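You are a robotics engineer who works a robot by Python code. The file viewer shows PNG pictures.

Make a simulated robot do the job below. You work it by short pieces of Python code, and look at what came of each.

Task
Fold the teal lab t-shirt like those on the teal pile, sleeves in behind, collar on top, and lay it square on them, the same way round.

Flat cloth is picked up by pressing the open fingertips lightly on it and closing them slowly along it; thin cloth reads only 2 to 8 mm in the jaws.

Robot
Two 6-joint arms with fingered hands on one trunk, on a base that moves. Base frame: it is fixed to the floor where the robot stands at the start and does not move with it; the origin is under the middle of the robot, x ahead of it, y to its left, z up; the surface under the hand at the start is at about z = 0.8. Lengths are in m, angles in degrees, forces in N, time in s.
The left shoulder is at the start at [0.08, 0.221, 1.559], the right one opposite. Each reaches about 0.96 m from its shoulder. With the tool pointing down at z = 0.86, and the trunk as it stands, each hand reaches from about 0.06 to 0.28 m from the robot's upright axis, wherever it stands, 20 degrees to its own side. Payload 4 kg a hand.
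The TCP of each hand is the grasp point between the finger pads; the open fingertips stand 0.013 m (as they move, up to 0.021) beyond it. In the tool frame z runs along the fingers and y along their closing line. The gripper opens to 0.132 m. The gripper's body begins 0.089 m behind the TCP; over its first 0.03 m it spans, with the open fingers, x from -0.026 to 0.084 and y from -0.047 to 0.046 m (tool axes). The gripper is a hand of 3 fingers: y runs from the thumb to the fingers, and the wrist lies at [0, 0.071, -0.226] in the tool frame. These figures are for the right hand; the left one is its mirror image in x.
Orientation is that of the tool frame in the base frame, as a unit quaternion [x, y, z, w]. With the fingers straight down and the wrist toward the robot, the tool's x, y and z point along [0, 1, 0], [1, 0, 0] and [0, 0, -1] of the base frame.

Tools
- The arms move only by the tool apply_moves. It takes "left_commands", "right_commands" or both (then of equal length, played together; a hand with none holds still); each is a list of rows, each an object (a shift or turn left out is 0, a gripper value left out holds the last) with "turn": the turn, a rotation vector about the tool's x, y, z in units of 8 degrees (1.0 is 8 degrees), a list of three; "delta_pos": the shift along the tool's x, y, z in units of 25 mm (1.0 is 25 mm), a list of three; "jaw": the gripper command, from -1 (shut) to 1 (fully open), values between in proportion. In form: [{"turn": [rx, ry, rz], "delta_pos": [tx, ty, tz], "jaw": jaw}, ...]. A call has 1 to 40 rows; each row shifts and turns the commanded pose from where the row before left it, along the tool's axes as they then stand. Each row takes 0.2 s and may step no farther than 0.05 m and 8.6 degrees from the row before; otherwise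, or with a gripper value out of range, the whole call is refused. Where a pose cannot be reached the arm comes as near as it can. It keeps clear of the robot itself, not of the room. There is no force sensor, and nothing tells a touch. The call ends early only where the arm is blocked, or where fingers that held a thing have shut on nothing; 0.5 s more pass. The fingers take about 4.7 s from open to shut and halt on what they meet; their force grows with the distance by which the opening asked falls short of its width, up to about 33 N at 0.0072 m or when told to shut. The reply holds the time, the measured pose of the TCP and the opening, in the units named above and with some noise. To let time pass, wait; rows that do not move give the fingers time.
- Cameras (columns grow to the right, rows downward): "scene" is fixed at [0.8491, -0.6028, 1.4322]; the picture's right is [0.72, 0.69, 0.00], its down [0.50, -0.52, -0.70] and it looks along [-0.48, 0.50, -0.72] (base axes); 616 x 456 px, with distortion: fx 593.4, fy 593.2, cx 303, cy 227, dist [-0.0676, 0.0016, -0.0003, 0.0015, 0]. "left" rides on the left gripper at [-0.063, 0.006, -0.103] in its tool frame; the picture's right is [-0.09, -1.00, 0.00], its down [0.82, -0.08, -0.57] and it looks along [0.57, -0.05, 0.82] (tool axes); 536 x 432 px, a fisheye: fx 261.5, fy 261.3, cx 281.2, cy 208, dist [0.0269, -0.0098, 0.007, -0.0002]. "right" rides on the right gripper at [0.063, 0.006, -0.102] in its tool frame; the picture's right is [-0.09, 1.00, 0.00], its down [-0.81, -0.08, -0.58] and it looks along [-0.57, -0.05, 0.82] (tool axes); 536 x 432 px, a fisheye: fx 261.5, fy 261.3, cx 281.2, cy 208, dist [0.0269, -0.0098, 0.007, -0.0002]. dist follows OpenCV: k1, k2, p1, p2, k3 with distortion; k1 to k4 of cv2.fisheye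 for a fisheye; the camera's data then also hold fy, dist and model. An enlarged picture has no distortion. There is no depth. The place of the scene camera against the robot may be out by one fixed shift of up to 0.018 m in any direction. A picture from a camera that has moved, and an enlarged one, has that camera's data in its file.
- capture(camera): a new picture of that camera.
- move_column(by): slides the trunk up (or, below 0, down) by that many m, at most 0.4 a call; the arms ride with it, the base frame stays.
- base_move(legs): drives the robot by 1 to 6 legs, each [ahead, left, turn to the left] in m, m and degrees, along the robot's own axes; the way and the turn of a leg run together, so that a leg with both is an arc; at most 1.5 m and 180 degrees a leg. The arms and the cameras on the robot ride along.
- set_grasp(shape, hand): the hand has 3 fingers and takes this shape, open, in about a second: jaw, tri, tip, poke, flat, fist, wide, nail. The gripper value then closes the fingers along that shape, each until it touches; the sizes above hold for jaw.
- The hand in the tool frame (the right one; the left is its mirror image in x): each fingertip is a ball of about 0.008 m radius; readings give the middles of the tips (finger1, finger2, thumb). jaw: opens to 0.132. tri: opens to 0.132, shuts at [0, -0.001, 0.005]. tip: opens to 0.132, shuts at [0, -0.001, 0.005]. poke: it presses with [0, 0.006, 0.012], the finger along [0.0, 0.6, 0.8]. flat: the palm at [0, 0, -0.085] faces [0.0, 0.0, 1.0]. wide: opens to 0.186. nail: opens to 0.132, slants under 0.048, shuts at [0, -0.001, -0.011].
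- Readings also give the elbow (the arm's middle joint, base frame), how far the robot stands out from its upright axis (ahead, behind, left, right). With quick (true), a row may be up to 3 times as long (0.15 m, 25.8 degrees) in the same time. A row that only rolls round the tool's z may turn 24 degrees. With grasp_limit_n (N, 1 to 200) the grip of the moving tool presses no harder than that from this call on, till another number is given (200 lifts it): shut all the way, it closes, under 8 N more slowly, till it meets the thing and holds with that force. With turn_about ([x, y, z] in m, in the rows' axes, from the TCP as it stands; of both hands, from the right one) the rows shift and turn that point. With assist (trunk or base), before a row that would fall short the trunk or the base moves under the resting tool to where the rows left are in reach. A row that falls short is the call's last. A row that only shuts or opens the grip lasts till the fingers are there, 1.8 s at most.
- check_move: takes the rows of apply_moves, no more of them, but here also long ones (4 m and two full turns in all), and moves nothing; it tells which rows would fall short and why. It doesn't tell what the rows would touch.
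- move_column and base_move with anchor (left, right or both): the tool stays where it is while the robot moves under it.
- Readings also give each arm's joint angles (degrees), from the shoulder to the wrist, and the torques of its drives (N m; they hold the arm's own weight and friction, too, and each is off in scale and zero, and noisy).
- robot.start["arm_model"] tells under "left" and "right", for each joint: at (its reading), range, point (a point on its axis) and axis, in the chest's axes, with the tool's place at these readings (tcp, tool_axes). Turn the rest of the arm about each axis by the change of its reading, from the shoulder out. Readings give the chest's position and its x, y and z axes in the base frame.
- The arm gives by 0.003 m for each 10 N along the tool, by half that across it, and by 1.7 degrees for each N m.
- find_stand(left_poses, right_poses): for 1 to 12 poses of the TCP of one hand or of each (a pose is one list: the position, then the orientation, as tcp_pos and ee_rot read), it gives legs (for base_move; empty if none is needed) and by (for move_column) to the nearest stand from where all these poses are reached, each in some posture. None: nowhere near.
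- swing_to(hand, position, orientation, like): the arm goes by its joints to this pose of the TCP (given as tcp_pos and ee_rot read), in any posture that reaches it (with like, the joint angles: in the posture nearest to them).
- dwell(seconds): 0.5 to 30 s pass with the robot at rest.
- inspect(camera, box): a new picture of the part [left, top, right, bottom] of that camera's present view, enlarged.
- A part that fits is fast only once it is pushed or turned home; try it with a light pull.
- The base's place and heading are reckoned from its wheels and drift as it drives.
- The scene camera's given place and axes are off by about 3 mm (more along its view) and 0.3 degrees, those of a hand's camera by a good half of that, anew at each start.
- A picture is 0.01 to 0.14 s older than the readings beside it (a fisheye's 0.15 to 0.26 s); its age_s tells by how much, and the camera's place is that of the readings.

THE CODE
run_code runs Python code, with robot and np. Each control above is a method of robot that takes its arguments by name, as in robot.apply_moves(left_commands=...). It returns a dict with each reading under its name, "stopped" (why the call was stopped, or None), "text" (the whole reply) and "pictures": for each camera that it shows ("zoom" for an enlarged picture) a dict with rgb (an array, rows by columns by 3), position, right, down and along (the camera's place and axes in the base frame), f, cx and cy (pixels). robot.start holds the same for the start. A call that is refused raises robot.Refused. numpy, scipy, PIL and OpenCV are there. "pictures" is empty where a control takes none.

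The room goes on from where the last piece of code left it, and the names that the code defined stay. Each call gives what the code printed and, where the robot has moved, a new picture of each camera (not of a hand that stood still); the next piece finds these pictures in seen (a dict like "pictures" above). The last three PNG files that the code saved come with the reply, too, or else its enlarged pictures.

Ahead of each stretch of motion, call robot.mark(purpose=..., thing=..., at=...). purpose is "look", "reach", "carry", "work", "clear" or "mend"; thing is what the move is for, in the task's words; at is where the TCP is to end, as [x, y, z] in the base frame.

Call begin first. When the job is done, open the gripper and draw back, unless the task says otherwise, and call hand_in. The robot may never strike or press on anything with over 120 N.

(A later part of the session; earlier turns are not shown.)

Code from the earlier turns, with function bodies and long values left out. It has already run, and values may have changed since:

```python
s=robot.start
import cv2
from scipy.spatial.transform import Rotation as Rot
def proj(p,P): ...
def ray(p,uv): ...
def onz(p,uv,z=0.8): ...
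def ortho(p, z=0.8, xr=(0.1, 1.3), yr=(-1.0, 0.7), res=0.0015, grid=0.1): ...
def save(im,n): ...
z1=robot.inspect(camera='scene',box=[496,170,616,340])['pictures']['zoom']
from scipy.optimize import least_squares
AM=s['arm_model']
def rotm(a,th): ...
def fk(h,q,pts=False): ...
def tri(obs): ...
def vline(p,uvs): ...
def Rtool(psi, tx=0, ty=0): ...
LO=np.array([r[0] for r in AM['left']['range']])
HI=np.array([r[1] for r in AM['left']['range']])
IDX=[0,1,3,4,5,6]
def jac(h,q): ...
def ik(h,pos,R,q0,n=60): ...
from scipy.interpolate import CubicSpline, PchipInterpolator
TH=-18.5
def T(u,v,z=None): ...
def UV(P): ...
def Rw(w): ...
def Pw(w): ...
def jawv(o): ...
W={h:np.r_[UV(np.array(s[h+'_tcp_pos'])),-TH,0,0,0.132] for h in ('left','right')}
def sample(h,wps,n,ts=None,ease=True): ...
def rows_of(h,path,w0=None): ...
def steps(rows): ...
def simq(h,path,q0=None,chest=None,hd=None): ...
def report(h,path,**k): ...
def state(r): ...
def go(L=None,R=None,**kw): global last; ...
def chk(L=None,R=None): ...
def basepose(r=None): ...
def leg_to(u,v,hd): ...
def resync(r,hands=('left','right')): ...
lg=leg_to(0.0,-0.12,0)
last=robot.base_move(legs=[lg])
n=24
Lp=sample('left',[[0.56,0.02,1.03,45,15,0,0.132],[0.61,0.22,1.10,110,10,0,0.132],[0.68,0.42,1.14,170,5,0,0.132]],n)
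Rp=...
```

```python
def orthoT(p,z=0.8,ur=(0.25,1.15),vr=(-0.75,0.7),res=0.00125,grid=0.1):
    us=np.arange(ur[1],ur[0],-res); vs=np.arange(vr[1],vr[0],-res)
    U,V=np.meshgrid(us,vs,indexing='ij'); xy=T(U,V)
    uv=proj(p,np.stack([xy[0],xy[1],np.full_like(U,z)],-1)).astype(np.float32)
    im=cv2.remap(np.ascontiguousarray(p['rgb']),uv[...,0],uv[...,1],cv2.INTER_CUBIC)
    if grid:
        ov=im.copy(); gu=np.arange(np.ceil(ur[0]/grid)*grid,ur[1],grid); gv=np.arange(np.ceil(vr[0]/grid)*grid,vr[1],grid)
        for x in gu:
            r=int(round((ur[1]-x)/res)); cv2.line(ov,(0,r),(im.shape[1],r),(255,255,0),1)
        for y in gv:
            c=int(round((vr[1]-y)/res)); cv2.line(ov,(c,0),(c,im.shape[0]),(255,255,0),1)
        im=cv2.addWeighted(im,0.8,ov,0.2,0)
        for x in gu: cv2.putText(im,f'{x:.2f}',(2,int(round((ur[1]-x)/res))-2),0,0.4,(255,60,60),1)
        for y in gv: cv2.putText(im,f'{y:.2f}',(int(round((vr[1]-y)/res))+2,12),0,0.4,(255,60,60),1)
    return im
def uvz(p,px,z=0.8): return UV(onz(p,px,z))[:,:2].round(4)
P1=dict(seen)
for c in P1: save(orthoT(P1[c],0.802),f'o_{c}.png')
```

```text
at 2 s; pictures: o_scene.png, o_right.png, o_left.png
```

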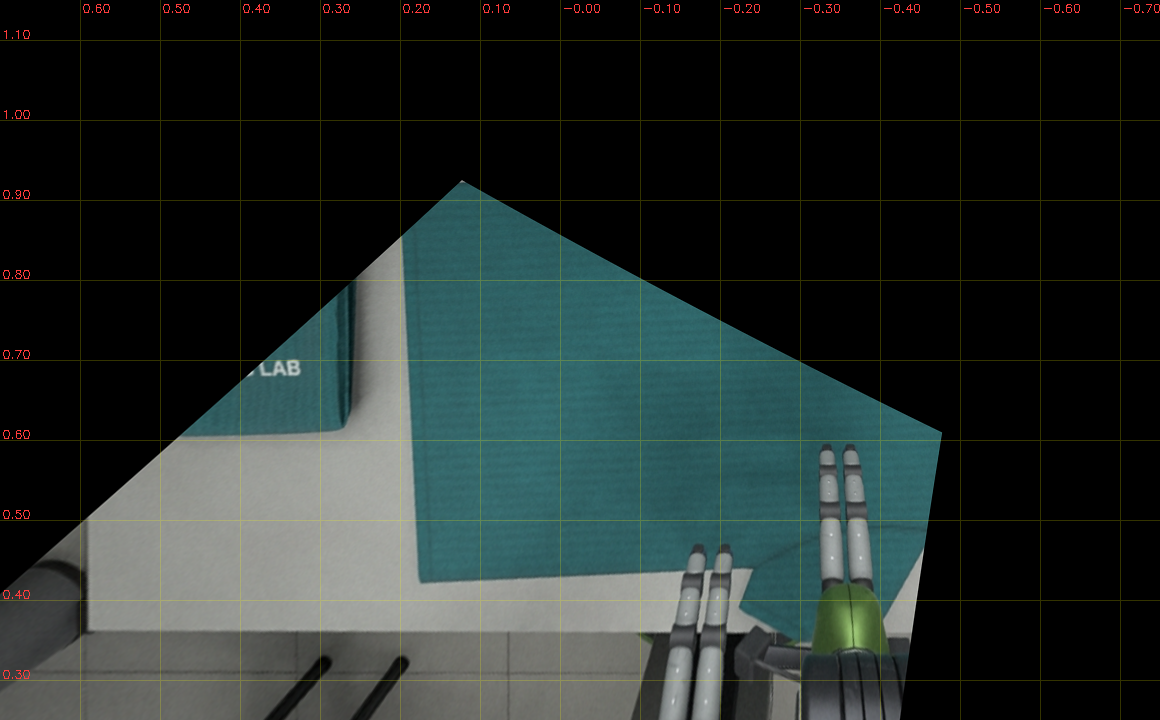

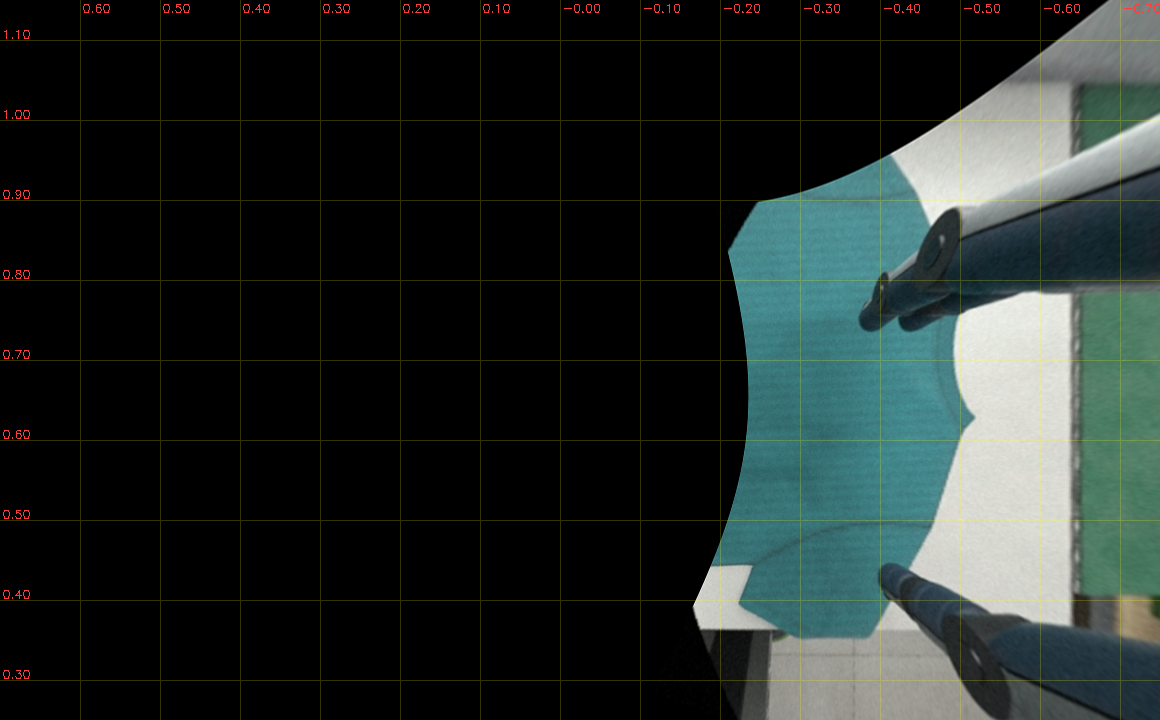

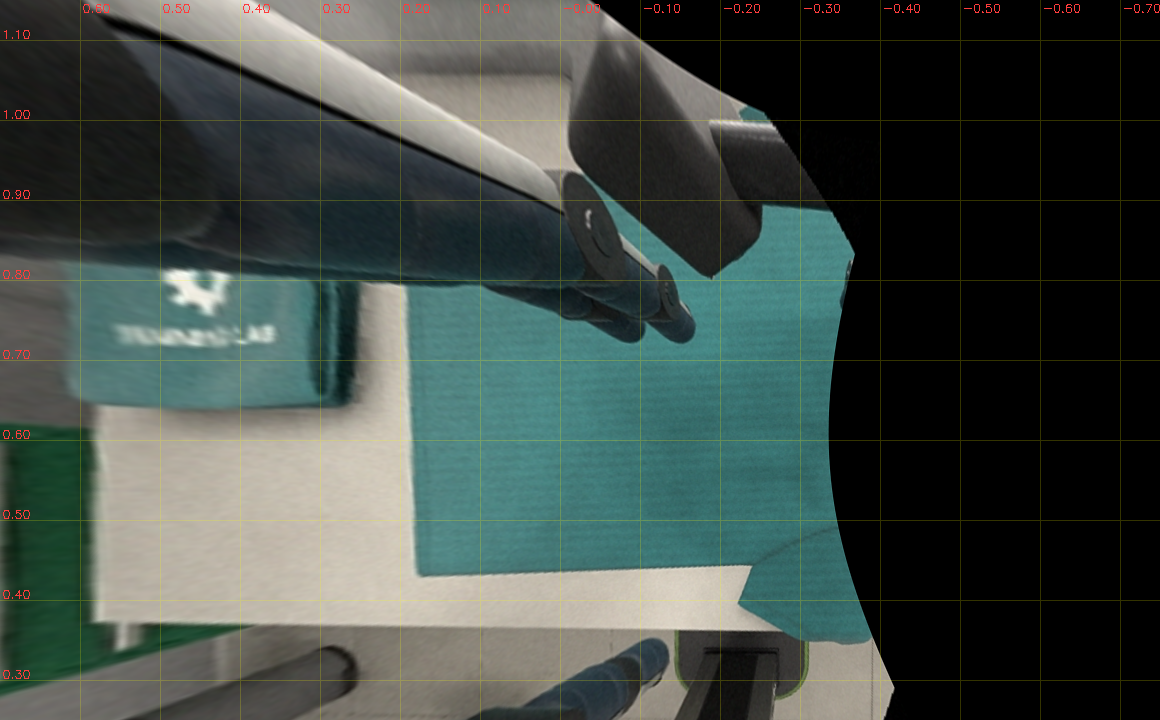

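```python
n=25
Lp=sample('left',[[0.555,-0.20,0.998,8,12,0,0.132],[0.56,-0.02,1.02,55,22,5,0.132],[0.59,0.20,1.09,115,15,5,0.132],[0.65,0.38,1.14,170,12,5,0.132]],n)
Rp=sample('right',[[0.598,-0.342,0.9425,-8,10,0,0.132],[0.55,-0.37,0.94,-50,18,0,0.132],[0.43,-0.40,0.93,-105,16,0,0.132],[0.29,-0.40,0.92,-160,15,0,0.132]],n)
chk(Lp,Rp)
```

```text
L (np.float64(0.0341), np.float64(8.45))
left bad rows [] min [ -31.    7.   34.   20. -113.   34.] max [ 31.  46. 103.  40. -71. 138.] maxstep 12.4
R (np.float64(0.0193), np.float64(7.92))
right bad rows [1] min [   0.  -38.   38.    0. -115.    1.] max [ 45.  38. 114.  56. -59.  89.] maxstep 10.1
right hand would fall short: row 2, 22, 23, 24, 25 (row 2: joint 5 at its end (1 is at the shoulder); short by 0.002 m and 5.0 degrees; no clear posture reaches the last pose from here; it does with the base 0.1 m ahead and 0.0 to the left; it does with the tool turned by [0.0, -15.0, 1.0] degrees about the base axes; with assist the robot looks for a place from which the rows are in reach)
left fingertips at the last pose, as now bent (base frame): [[0.678, 0.201, 1.123], [0.667, 0.18, 1.12], [0.8, 0.12, 1.151]]
right fingertips at the last pose, as now bent (base frame): [[0.076, -0.486, 0.899], [0.075, -0.462, 0.897], [0.22, -0.468, 0.936]]
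at 2 s; pictures: scene
```

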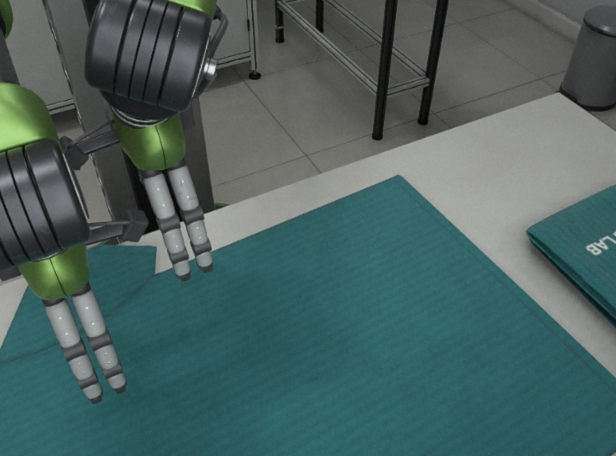

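```python
Rp=sample('right',[[0.612,-0.340,0.938,-3,9,0,0.132],[0.56,-0.35,0.93,-50,20,0,0.132],[0.44,-0.33,0.925,-105,16,0,0.132],[0.29,-0.32,0.92,-160,15,0,0.132]],n)
chk(Lp,Rp)
print(np.round(np.c_[Lp[:8,:6],Rp[:8,:6]],3))
```

```text
L (np.float64(0.0341), np.float64(8.45))
left bad rows [] min [ -31.    7.   34.   20. -113.   34.] max [ 31.  46. 103.  40. -71. 138.] maxstep 12.4
R (np.float64(0.0213), np.float64(8.74))
right bad rows [] min [   0.  -43.   37.    0. -114.    0.] max [ 13.  39. 116.  47. -26. 122.] maxstep 7.9
every row is in reach
left fingertips at the last pose, as now bent (base frame): [[0.678, 0.201, 1.123], [0.667, 0.18, 1.12], [0.8, 0.12, 1.151]]
right fingertips at the last pose, as now bent (base frame): [[0.101, -0.41, 0.9], [0.101, -0.386, 0.897], [0.245, -0.392, 0.936]]
[[ 5.4900e-01 -2.2100e-01  9.9800e-01  5.3500e-01  1.3830e+00  9.5000e-02
   6.0300e-01 -3.3900e-01  9.4200e-01 -5.0400e-01  1.5000e+00 -2.1000e-02]
 [ 5.5200e-01 -2.1500e-01  9.9800e-01  2.9510e+00  6.0860e+00  2.5000e-02
   6.1000e-01 -3.3900e-01  9.3900e-01 -1.7010e+00  6.3950e+00 -6.0000e-03]
 [ 5.5500e-01 -2.0200e-01  9.9800e-01  7.4530e+00  1.1662e+01  0.0000e+00
   6.1200e-01 -3.4100e-01  9.3700e-01 -4.6700e+00  1.0443e+01  0.0000e+00]
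 [ 5.5600e-01 -1.8200e-01  9.9900e-01  1.3384e+01  1.4506e+01  2.9300e-01
   6.0800e-01 -3.4200e-01  9.3500e-01 -9.8860e+00  1.3234e+01  0.0000e+00]
 [ 5.5700e-01 -1.5600e-01  1.0010e+00  2.0499e+01  1.6952e+01  1.1530e+00
   6.0100e-01 -3.4400e-01  9.3400e-01 -1.6843e+01  1.5587e+01  0.0000e+00]
 [ 5.5800e-01 -1.2500e-01  1.0050e+00  2.8434e+01  1.8979e+01  2.3180e+00
   5.9200e-01 -3.4600e-01  9.3300e-01 -2.4937e+01  1.7472e+01  0.0000e+00]
 [ 5.5800e-01 -9.1000e-02  1.0090e+00  3.6821e+01  2.0530e+01  3.5220e+00
   5.8200e-01 -3.4800e-01  9.3200e-01 -3.3566e+01  1.8856e+01  0.0000e+00]
 [ 5.5900e-01 -5.7000e-02  1.0140e+00  4.5293e+01  2.1552e+01  4.5000e+00
   5.7100e-01 -3.5000e-01  9.3100e-01 -4.2126e+01  1.9709e+01  0.0000e+00]]
at 2 s; pictures: scene
```

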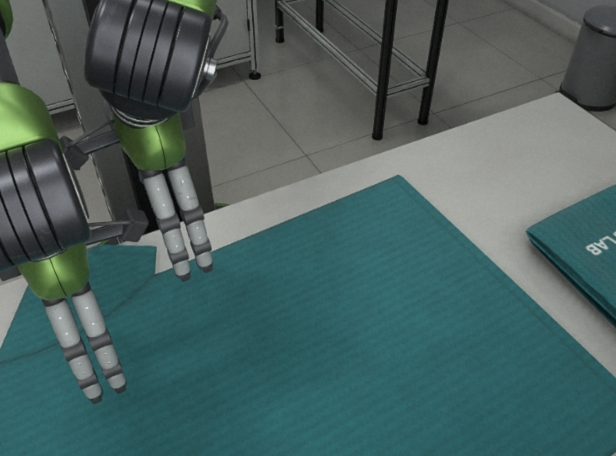

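```python
n=26
Lp=sample('left',[[0.553,-0.18,0.998,8,12,0,0.132],[0.56,-0.02,1.02,55,22,5,0.132],[0.59,0.20,1.09,115,15,5,0.132],[0.65,0.38,1.14,170,12,5,0.132]],n)
Rp=sample('right',[[0.612,-0.343,0.938,-3,9,0,0.132],[0.56,-0.35,0.93,-50,20,0,0.132],[0.44,-0.33,0.925,-105,16,0,0.132],[0.29,-0.32,0.92,-160,15,0,0.132]],n)
t=robot.check_move(left_commands=rows_of('left',Lp),right_commands=rows_of('right',Rp))['text']; print(t[:200],steps(rows_of('left',Lp)),steps(rows_of('right',Rp)))
if t.startswith('every'):
    robot.mark(purpose='look',thing='teal pile',at=Pw(Lp[-1]).tolist())
    r=go(Lp,Rp)
```

```text
every row is in reach
left fingertips at the last pose, as now bent (base frame): [[0.678, 0.202, 1.123], [0.667, 0.181, 1.12], [0.8, 0.12, 1.151]]
right fingertips at the last pose, as now bent (base (np.float64(0.0303), np.float64(8.12)) (np.float64(0.0204), np.float64(8.33))
left uvz [0.6469 0.3812 1.1408] err [-0.0031  0.0012  0.0008] rot 0.4 grip 0.1317 q [31.2, 25.9, 0.0, 89.2, 28.1, -71.7, 138.2]
right uvz [ 0.288  -0.3195  0.9208] err [-0.002   0.0005  0.0008] rot 0.3 grip 0.1317 q [5.7, -43.5, 0.0, 116.0, 42.7, -26.5, 121.4]
t 8.9 stopped None chest [-0.0339, -0.1096, 1.5586] base [-0.0335, -0.1105, -18.7]
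at 9 s; pictures: scene, right, left
```

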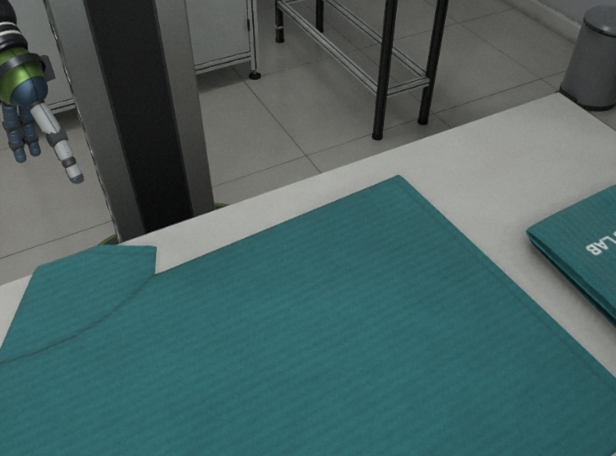

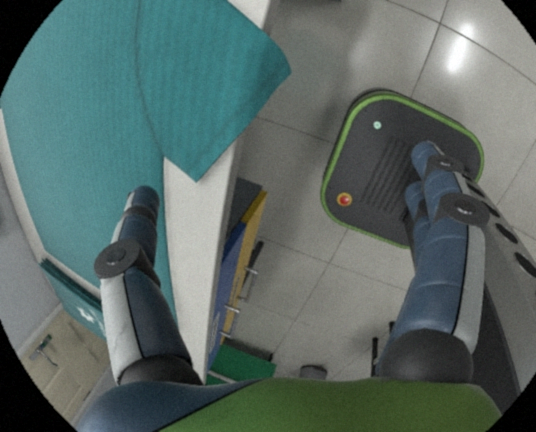

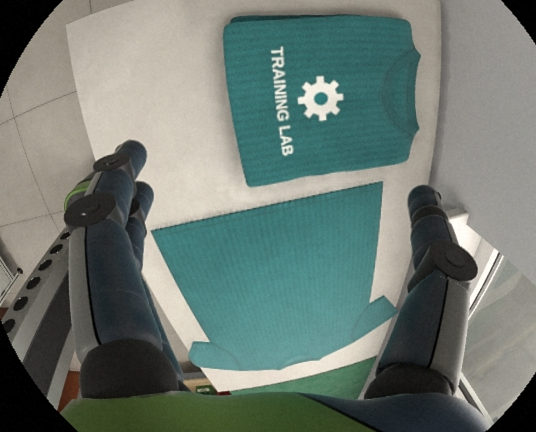

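```python
P2=dict(seen)
zp=robot.inspect(camera='left',box=[205,0,445,200])['pictures']['zoom']
zs=robot.inspect(camera='left',box=[140,170,410,400])['pictures']['zoom']
zu=robot.inspect(camera='right',box=[170,140,370,400])['pictures']['zoom']
save(np.hstack([zp['rgb'],zs['rgb']]),'a.png')
save(cv2.resize(zu['rgb'],None,fx=1.5,fy=1.5,interpolation=cv2.INTER_CUBIC),'b.png')
save(orthoT(P2['left'],0.802),'c.png')
```

```text
at 9 s; pictures: a.png, b.png, c.png
```

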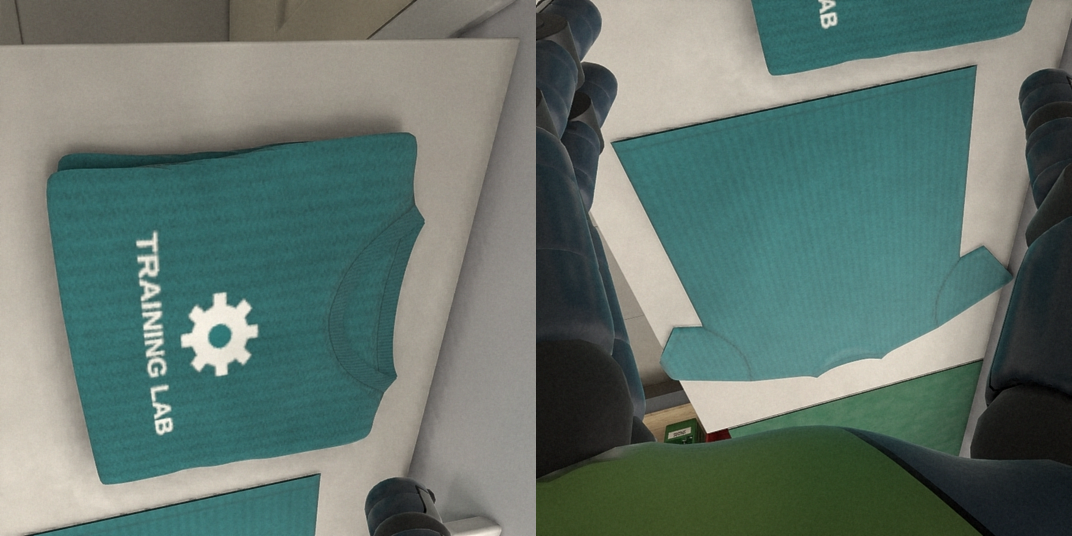

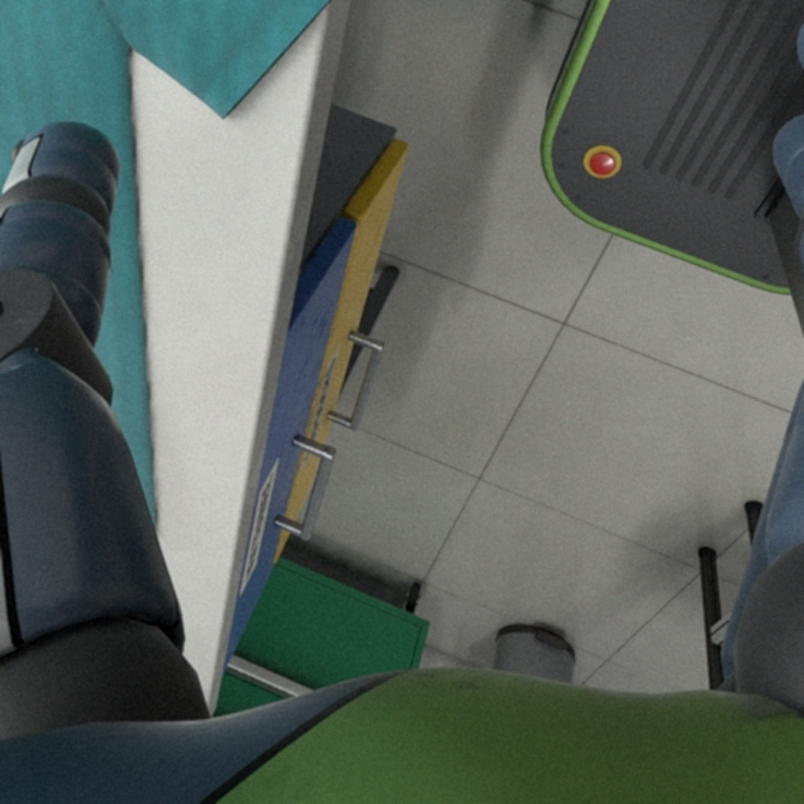

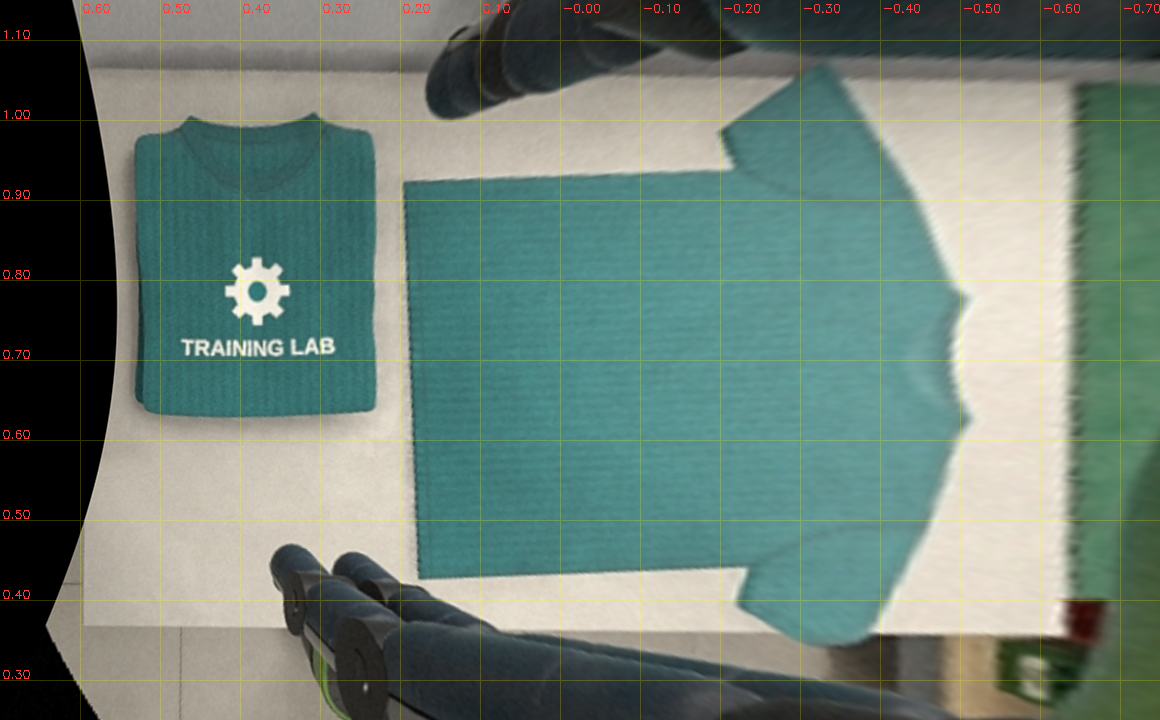

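```python
R2=P2['right'];L2=P2['left'];S2=P2['scene']
print('cam',UV(R2['position']),UV(L2['position']))
for z in (0.1,0.15,0.2,0.25):
    print(z,uvz(R2,[(320,190),(335,140),(352,103),(385,90),(440,108),(482,150),(335,220),(400,246)],z).round(2).tolist())
k=1/1.5
for z in (0.0,0.05,0.1,0.2): print('unit bottom',z,uvz(zu,np.array([(396,127),(333,104),(408,143),(275,562),(398,268),(383,266)])*k,z).round(3).tolist())
for z in (0.3,0.35,0.4,0.45): print('split',z,uvz(zu,np.array([(356,220),(345,212),(380,347),(352,425)])*k,z).round(3).tolist())
# pile by triangulation
pz=robot.inspect(camera='scene',box=[500,170,616,300])['pictures']['zoom']
print('gear',UV(tri([(L2,(320.5,98)),(P1['left'],(180,350))])[0]))
print('B of LAB',tri([(zp,(164,436)),(z1,(532,216))]),UV(tri([(zp,(164,436)),(z1,(532,216))])[0]))
print('corner',UV(tri([(zp,(103,483)),(z1,(356,164))])[0]))
for n_,a,b in [('hem near',(zs,(76,142)),(S2,(399,175))),('armpit',(zs,(165,326)),(S2,(155,274))),('sleeve',(zs,(137,326)),(S2,(156.5,246.5)))]:
    X,e=tri([a,b]); print(n_,UV(X).round(4),np.round(e,4))
save(orthoT(zp,0.832,(0.58,1.05),(0.15,0.62),0.0006,0.05),'a.png')
save(orthoT(zs,0.803,(0.3,1.12),(-0.6,0.25),0.001,0.05),'b.png')
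```

```text
cam [ 0.27735314 -0.38077143  1.0238    ] [0.63107588 0.43565645 1.2468    ]
0.1 [[0.23, 0.1], [0.25, -0.11], [0.23, -0.26], [0.15, -0.35], [-0.06, -0.37], [-0.28, -0.31], [0.12, 0.21], [-0.19, 0.21]]
0.15 [[0.23, 0.07], [0.25, -0.13], [0.24, -0.27], [0.15, -0.35], [-0.04, -0.37], [-0.25, -0.31], [0.13, 0.18], [-0.17, 0.18]]
0.2 [[0.24, 0.05], [0.25, -0.14], [0.24, -0.27], [0.16, -0.35], [-0.02, -0.37], [-0.22, -0.32], [0.14, 0.14], [-0.14, 0.15]]
0.25 [[0.24, 0.02], [0.25, -0.16], [0.24, -0.28], [0.17, -0.35], [-0.0, -0.37], [-0.19, -0.32], [0.15, 0.11], [-0.12, 0.12]]
unit bottom 0.0 [[0.476, 0.233], [0.603, 0.234], [0.447, 0.257], [0.508, 2.009], [0.397, 0.559], [0.429, 0.569]]
unit bottom 0.05 [[0.467, 0.203], [0.587, 0.204], [0.438, 0.226], [0.497, 1.892], [0.391, 0.513], [0.421, 0.522]]
unit bottom 0.1 [[0.457, 0.173], [0.571, 0.174], [0.43, 0.194], [0.485, 1.776], [0.385, 0.467], [0.414, 0.476]]
unit bottom 0.2 [[0.437, 0.113], [0.539, 0.114], [0.414, 0.132], [0.463, 1.542], [0.373, 0.375], [0.399, 0.383]]
split 0.3 [[0.441, 0.225], [0.46, 0.219], [0.352, 0.462], [0.359, 0.689]]
split 0.35 [[0.43, 0.183], [0.447, 0.177], [0.347, 0.404], [0.353, 0.615]]
split 0.4 [[0.419, 0.142], [0.435, 0.136], [0.342, 0.345], [0.348, 0.541]]
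split 0.45 [[0.407, 0.1], [0.422, 0.094], [0.337, 0.287], [0.342, 0.467]]
gear [0.76866119 0.38434422 0.8326138 ]
B of LAB (array([0.76641716, 0.05074871, 0.83952723]), [np.float64(0.0007671389808721836), np.float64(0.0007671389808723376)]) [0.71070872 0.29131394 0.83952723]
corner [0.63780861 0.2448962  0.83175143]
hem near [0.4264 0.1749 0.802 ] [0.0019 0.0019]
armpit [ 0.4385 -0.2401  0.8   ] [0.0001 0.0001]
sleeve [ 0.3926 -0.2219  0.8005] [0.0017 0.0017]
at 9 s; pictures: a.png, b.png
```

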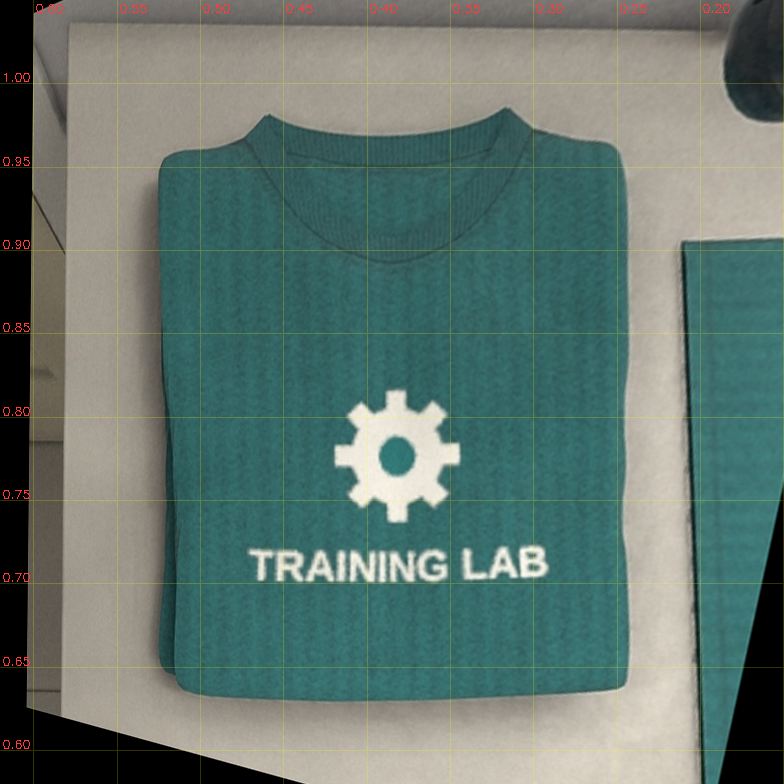

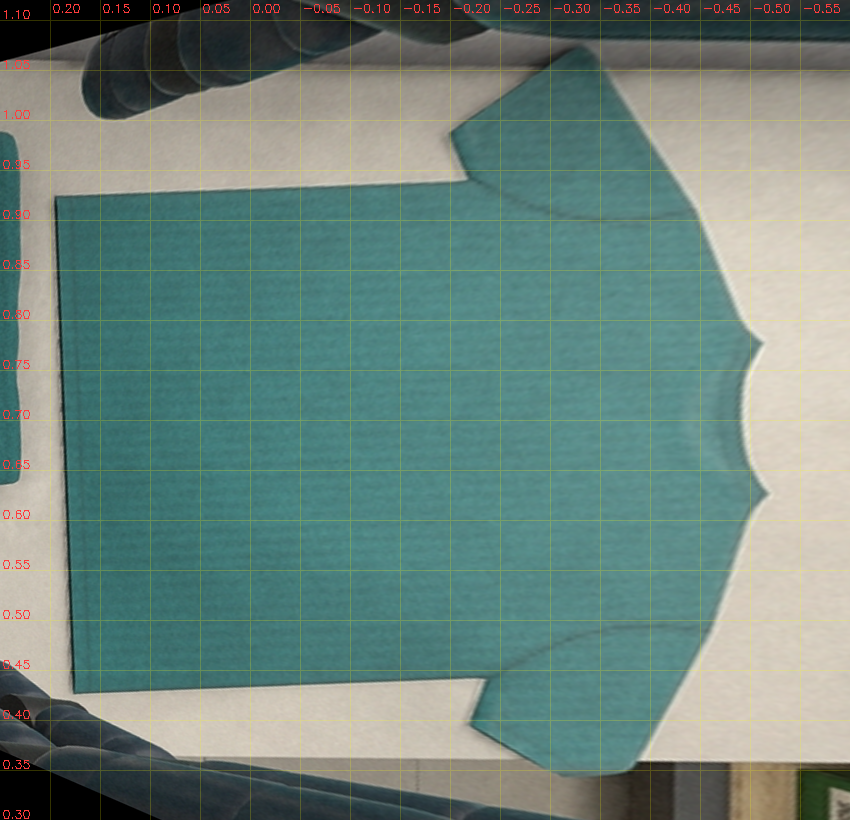

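```python
za=robot.inspect(camera='right',box=[150,0,330,190])['pictures']['zoom']
zb=robot.inspect(camera='scene',box=[350,140,460,230])['pictures']['zoom']
zc=robot.inspect(camera='scene',box=[0,225,170,365])['pictures']['zoom']
for z in (0.79,0.78,0.77,0.76,0.75): print(z,uvz(R2,[(290,72)],z))
SO=np.array([0.675,0.1855]); sa=np.radians(2.2)
def AB(a,b): return SO+a*np.array([np.cos(sa),np.sin(sa)])+b*np.array([np.sin(sa),-np.cos(sa)])
print(AB(-0.379,0.533))
```

```text
0.79 [[ 0.3261 -0.3594]]
0.78 [[ 0.3282 -0.3585]]
0.77 [[ 0.3303 -0.3576]]
0.76 [[ 0.3324 -0.3567]]
0.75 [[ 0.3345 -0.3558]]
[ 0.31674006 -0.36165611]
at 9 s; pictures: 022_zoom.png, 023_zoom.png, 024_zoom.png
```

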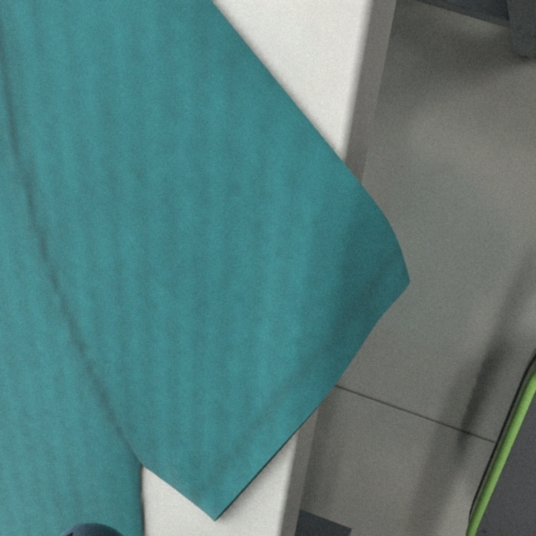

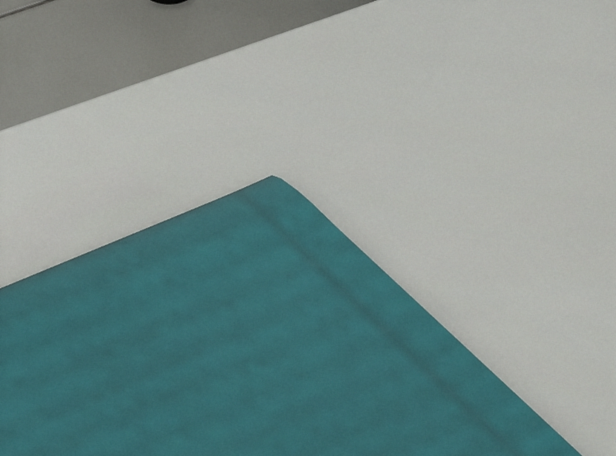

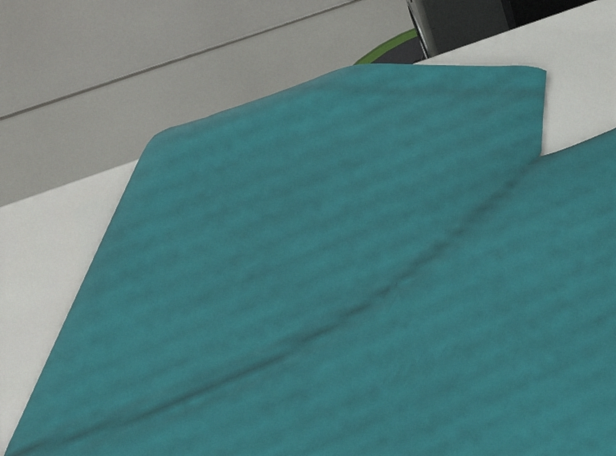

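```python
gl=AB(-0.2145,0.028); gr=np.array([0.4035,-0.356]); print(gl)
n=16
Lp=sample('left',[[gl[0],gl[1],1.005,174,0,0,0.045]],n)
Rp=sample('right',[[gr[0],gr[1],1.005,-170,0,0,0.05]],n)
for Pp,o in ((Lp,0.045),(Rp,0.05)): Pp[:,6]=np.linspace(0.132,o,n+1)[1:]
chk(Lp,Rp)
c=np.array(last['chest position'])-[0,0,0.16]
for h,w in (('left',[*AB(-0.085,0.028),0.82,174,0,0,0]),('right',[*AB(-0.009,0.525),0.82,-170,0,0,0]),('right',[*gr,0.81,-170,0,0,0]),('right',[*AB(-0.13,0.525),0.95,-170,0,0,0])):
    q0=simq(h,Lp if h=='left' else Rp)[0][-1]
    print(h,simq(h,[np.array(w)],q0=q0,chest=c,hd=-18.7))
t=robot.check_move(left_commands=rows_of('left',Lp),right_commands=rows_of('right',Rp))['text']
if t.startswith('every'):
    robot.mark(purpose='reach',thing='teal lab t-shirt: near hem corner and near sleeve',at=T(gr[0],gr[1],0.815).tolist())
    r=go(Lp,Rp)
    P3={c:robot.capture(camera=c)['pictures'][c] for c in ('left','right','scene')}
    last=robot.move_column(by=-0.16); resync(last); state(last); print(W); print(last['left_fingertips'],last['right_fingertips'])
```

```text
[0.46173296 0.14928645]
L (np.float64(0.0242), np.float64(1.01))
left bad rows [] min [  9.  -9.  89.  10. -72. 139.] max [ 30.  26. 114.  27. -66. 164.] maxstep 2.9
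R (np.float64(0.0108), np.float64(1.34))
right bad rows [] min [  6. -42. 116.  12. -65. 124.] max [  7. -19. 122.  41. -27. 161.] maxstep 4.6
every row is in reach
left fingertips at the last pose, as now bent (base frame): [[0.421, 0.038, 1.001], [0.411, 0.016, 1.001], [0.551, -0.035, 1.002]]
right fingertips at the last pose, as now bent (base frame): [[0.192, -0.466, 1.001], [0.196, -0.442, 1.001], [0.342, -0.476, 1.002]]
left (array([[  7.25877417,   9.75210634,   0.        ,  87.97994353,
          9.67477227, -59.0363763 , 164.86455894]]), array([ True]))
right (array([[  1.61881102,  25.64982603,   0.        ,  65.03798554,
          9.67118112, -51.88101545, 164.92273521]]), array([ True]))
right (array([[  7.28177701, -18.93058922,   0.        , 115.66587567,
         13.05281202, -58.92666571, 159.63008628]]), array([ True]))
right (array([[  2.79234613,  10.14468429,   0.        , 109.70159048,
          8.44904725, -80.86722962, 168.65204043]]), array([ True]))
left uvz [0.4591 0.1489 1.006 ] err [-0.0026 -0.0004  0.001 ] rot 0.3 grip 0.0451 q [9.9, -10.5, 0.0, 115.0, 11.1, -65.7, 163.4]
right uvz [ 0.4011 -0.3566  1.0056] err [-0.0024 -0.0006  0.0006] rot 0.3 grip 0.05 q [7.2, -19.7, 0.0, 122.5, 12.5, -64.2, 161.1]
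t 13.2 stopped None chest [-0.0344, -0.1107, 1.5586] base [-0.0335, -0.1105, -18.7]
left uvz [0.4598 0.1498 0.8472] err [0. 0. 0.] rot 0.0 grip 0.0451 q [10.0, -10.4, 0.0, 115.1, 11.1, -65.8, 163.3]
right uvz [ 0.4011 -0.3558  0.8474] err [0. 0. 0.] rot 0.0 grip 0.05 q [7.1, -19.7, 0.0, 122.7, 12.4, -64.4, 161.3]
t 15.6 stopped None chest [-0.0343, -0.1107, 1.3988] base [-0.0335, -0.1105, -18.7]
{'left': array([ 4.59846808e-01,  1.49750070e-01,  8.47200000e-01,  1.74101202e+02,
        3.39762447e-01, -1.25442345e-01,  4.50000000e-02]), 'right': array([ 4.01128052e-01, -3.55807007e-01,  8.47400000e-01, -1.70011678e+02,
        2.15554167e-01,  1.38305842e-01,  5.00000000e-02])}
[[-0.0123, 0.0299, 0.0039], [0.0122, 0.0294, 0.005], [0.0003, -0.0312, 0.0044]] [[0.0116, 0.0329, 0.0042], [-0.0119, 0.0334, 0.0051], [0.0008, -0.0334, 0.0044]]
at 16 s; pictures: scene, right, left
```

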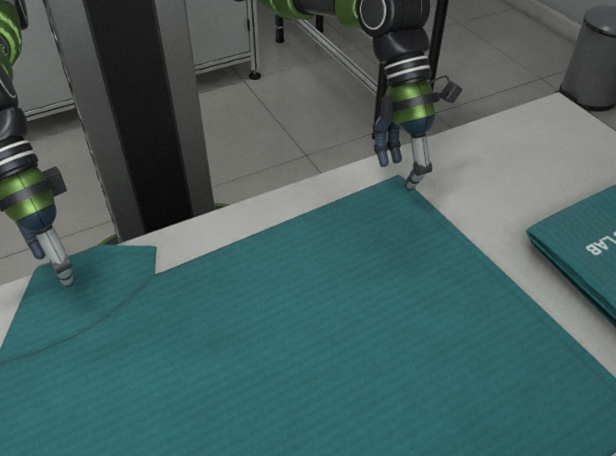

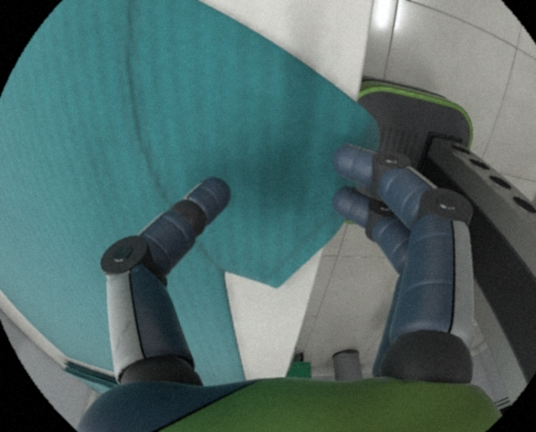

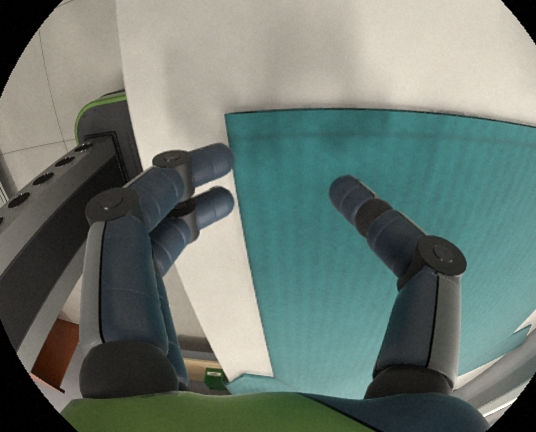

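```python
P4=dict(seen)
def tips(r,h):
    R=Rot.from_quat(r[h+'_ee_rot']).as_matrix(); return np.array(r[h+'_tcp_pos'])+np.array(r[h+'_fingertips'])@R.T
def view(p,pts=(),k=2,col=(255,0,0)):
    im=cv2.resize(np.ascontiguousarray(p['rgb']),None,fx=k,fy=k,interpolation=cv2.INTER_CUBIC)
    for P in pts:
        u,v=(proj(p,P)+0.5)*k-0.5; cv2.drawMarker(im,(int(round(u)),int(round(v))),col,cv2.MARKER_CROSS,10,1)
    return im
ims=[]
for h in ('left','right'):
    tp=tips(last,h); dn=tp.copy(); dn[:,2]=0.802
    ims.append(view(P4[h],np.r_[tp,dn]))
    print(h,UV(tp).round(4))
save(ims[0],'a.png');save(ims[1],'b.png')
save(np.hstack([view(P3['left'],k=1.5),view(P3['right'],k=1.5)]),'c.png')
```

```text
left [[0.4314 0.165  0.8431]
 [0.4294 0.1406 0.842 ]
 [0.4909 0.1462 0.843 ]]
right [[ 0.3708 -0.3729  0.843 ]
 [ 0.3662 -0.3499  0.8422]
 [ 0.4342 -0.3508  0.8431]]
at 16 s; pictures: a.png, b.png, c.png
```

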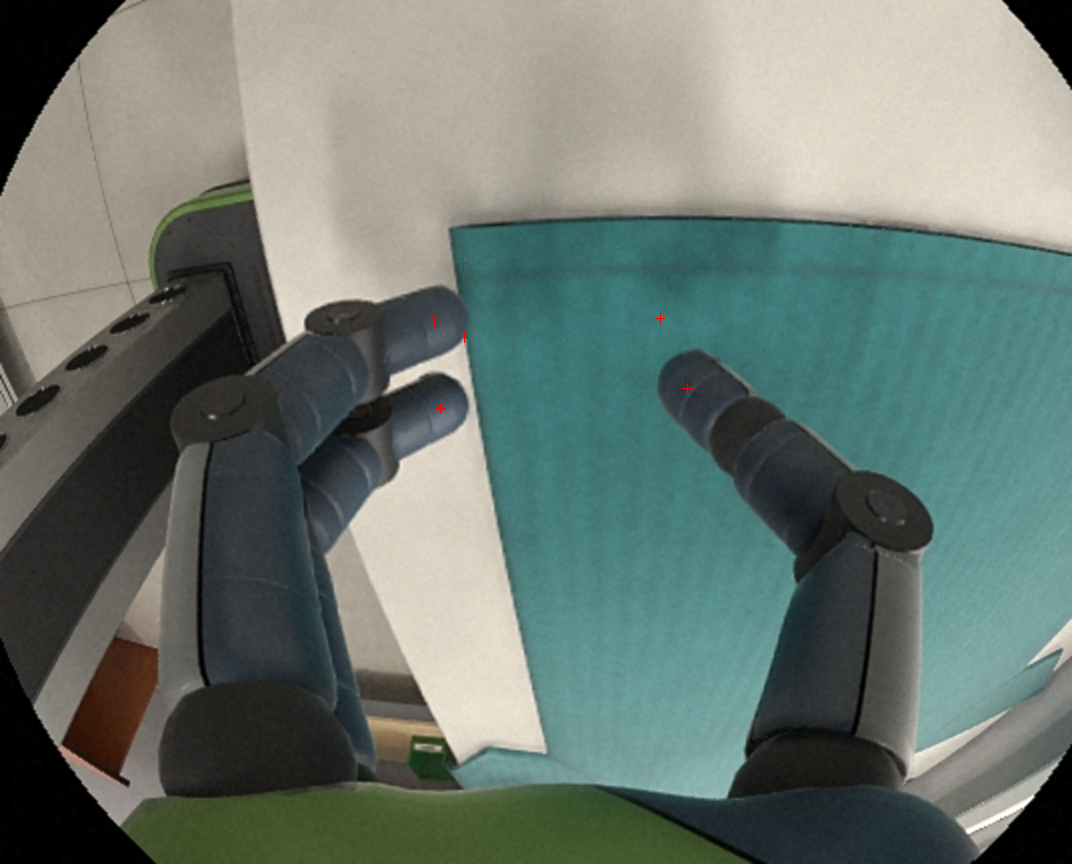

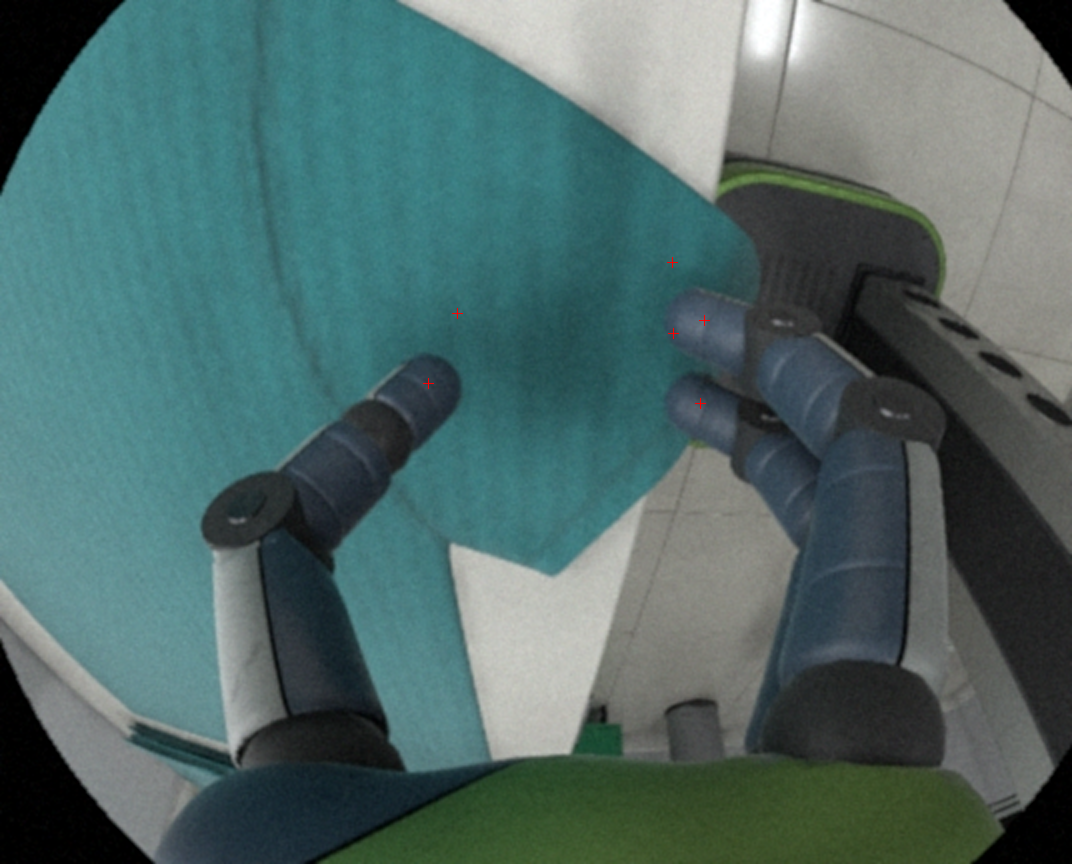

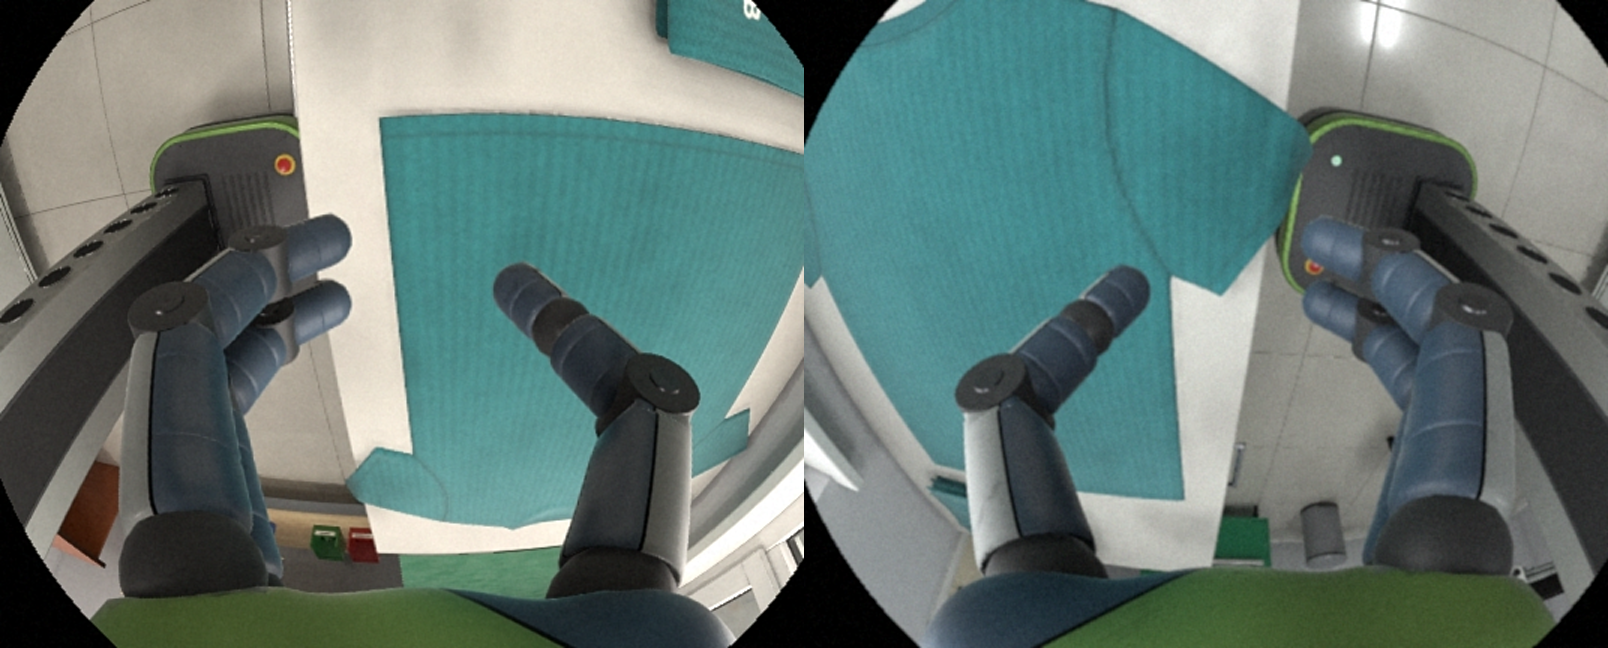

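```python
def f(x,y,k): return ((x+0.5)/k-0.5,(y+0.5)/k-0.5)
hem=[(P4['left'],f(450,228,2)),(P3['left'],f(380,118,1.5)),(L2,(151.5,231)),(S2,(399,175))]
slv=[(P4['right'],f(553,576,2)),(P3['right'],f(1222-804,296,1.5)),(R2,(197,181)),(P1['right'],(75,47)),(S2,(156.5,246.5))]
arm=[(P4['right'],f(450,543,2)),(P3['right'],f(1171-804,274,1.5)),(R2,(163,156)),(P1['right'],(112,48)),(S2,(155,274))]
for n_,o in (('hem',hem),('slv',slv),('arm',arm)):
    for oo in (o,o[:-1]):
        X,e=tri(oo); print(n_,UV(X).round(4),np.round(e,4))
print(uvz(P4['left'],[f(450,228,2),f(500,500,2),f(545,750,2),f(700,217,2)],0.801))
print(uvz(P4['right'],[f(745,10,2),f(720,190,2),f(640,500,2),f(580,740,2)],0.80))
print(last['text'])
```

```text
hem [0.4281 0.1753 0.803 ] [0.0011 0.0011 0.001  0.003 ]
hem [0.4291 0.1761 0.8036] [0.0004 0.0001 0.0005]
slv [ 0.3949 -0.2228  0.8015] [0.001  0.0013 0.0011 0.0018 0.0027]
slv [ 0.3953 -0.222   0.7999] [0.     0.0015 0.0008 0.0008]
arm [ 0.4423 -0.2405  0.8012] [0.001  0.0007 0.0008 0.0015 0.0021]
arm [ 0.4429 -0.2399  0.7998] [0.0006 0.0003 0.001  0.0005]
[[ 0.4283  0.1758]
 [ 0.4348  0.0684]
 [ 0.4418 -0.2275]
 [ 0.5006  0.1787]]
[[ 3.608e-01 -4.493e-01]
 [ 3.598e-01 -3.964e-01]
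 [ 3.640e-01 -2.747e-01]
 [ 3.589e-01 -2.000e-04]]
time_s: 15.6
left_tcp_pos: [0.4836, -0.0039, 0.8472]
left_ee_rot: [-0.542, 0.841, -0.003, 0.001]
left_grip_width: 0.0451
left_shape: jaw
left_fingertips: [[-0.0123, 0.0299, 0.0039], [0.0122, 0.0294, 0.005], [0.0003, -0.0312, 0.0044]]
left_joint angles: [10.0, -10.4, 0.0, 115.1, 11.1, -65.8, 163.3]
left_joint torques: [-0.46, 4.21, -0.86, 5.02, 0.27, 0.31, -0.06]
left_elbow: [0.081, 0.078, 1.023]
right_tcp_pos: [0.2675, -0.4647, 0.8474]
right_ee_rot: [-0.653, 0.758, -0.001, 0.002]
right_grip_width: 0.05
right_shape: jaw
right_fingertips: [[0.0116, 0.0329, 0.0042], [-0.0119, 0.0334, 0.0051], [0.0008, -0.0334, 0.0044]]
right_joint angles: [7.1, -19.7, 0.0, 122.7, 12.4, -64.4, 161.3]
right_joint torques: [0.5, 5.97, 0.74, 6.61, 0.06, 0.73, -0.35]
right_elbow: [-0.113, -0.306, 1.033]
trunk travel left (down, up): [-0.651, 0.189]
robot x, y, heading: [-0.0335, -0.1105, -18.7]
stands out: [0.53, 0.29, 0.36, 0.33]
chest position: [-0.0343, -0.1107, 1.3988]
chest axes: [[0.9472, -0.3205, -0.0013], [0.3205, 0.9472, 0.0], [0.0012, -0.0004, 1.0]]
at 16 s; pictures: none, as the robot has not moved
```

```python
def w_(h,du=0,dv=0,dz=0,z=None,o=None,**k):
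    w=W[h].copy(); w[0]+=du;w[1]+=dv;w[2]+=dz
    if z is not None: w[2]=z
    if o is not None: w[6]=o
    for n_,i in (('u',0),('v',1),('psi',3),('lu',4),('lv',5)):
        if n_ in k: w[i]=k[n_]
    return w
def tq(r):
    for h in ('left','right'): print(h,r[h+'_joint torques'],r[h+'_fingertips'])
Lp=sample('left',[w_('left',du=0.004,z=0.8115,lu=0,lv=0)],5)
Rp=sample('right',[w_('right',du=0.002,z=0.8115,lu=0,lv=0)],5)
r=go(Lp,Rp); tq(r)
```

```text
left uvz [0.4627 0.1491 0.8148] err [-0.0012 -0.0006  0.0033] rot 0.3 grip 0.0455 q [9.5, -10.0, 0.0, 109.2, 11.0, -60.7, 162.7]
right uvz [ 0.4026 -0.3559  0.815 ] err [-0.0005 -0.0001  0.0035] rot 0.3 grip 0.0503 q [6.7, -19.2, 0.0, 116.9, 12.4, -59.9, 160.5]
t 17.1 stopped None chest [-0.0368, -0.1101, 1.3992] base [-0.0336, -0.1105, -18.7]
left [-0.74, 2.97, -0.94, 3.47, 0.0, -0.06, -0.04] [[-0.0119, 0.0311, 0.0055], [0.012, 0.0308, 0.0053], [0.0003, -0.0312, 0.0044]]
right [0.59, 1.85, 0.73, 3.31, -0.35, 0.06, -0.34] [[0.0116, 0.0329, 0.0042], [-0.0119, 0.0334, 0.0051], [0.0008, -0.0334, 0.0044]]
at 17 s; pictures: scene, right, left
```

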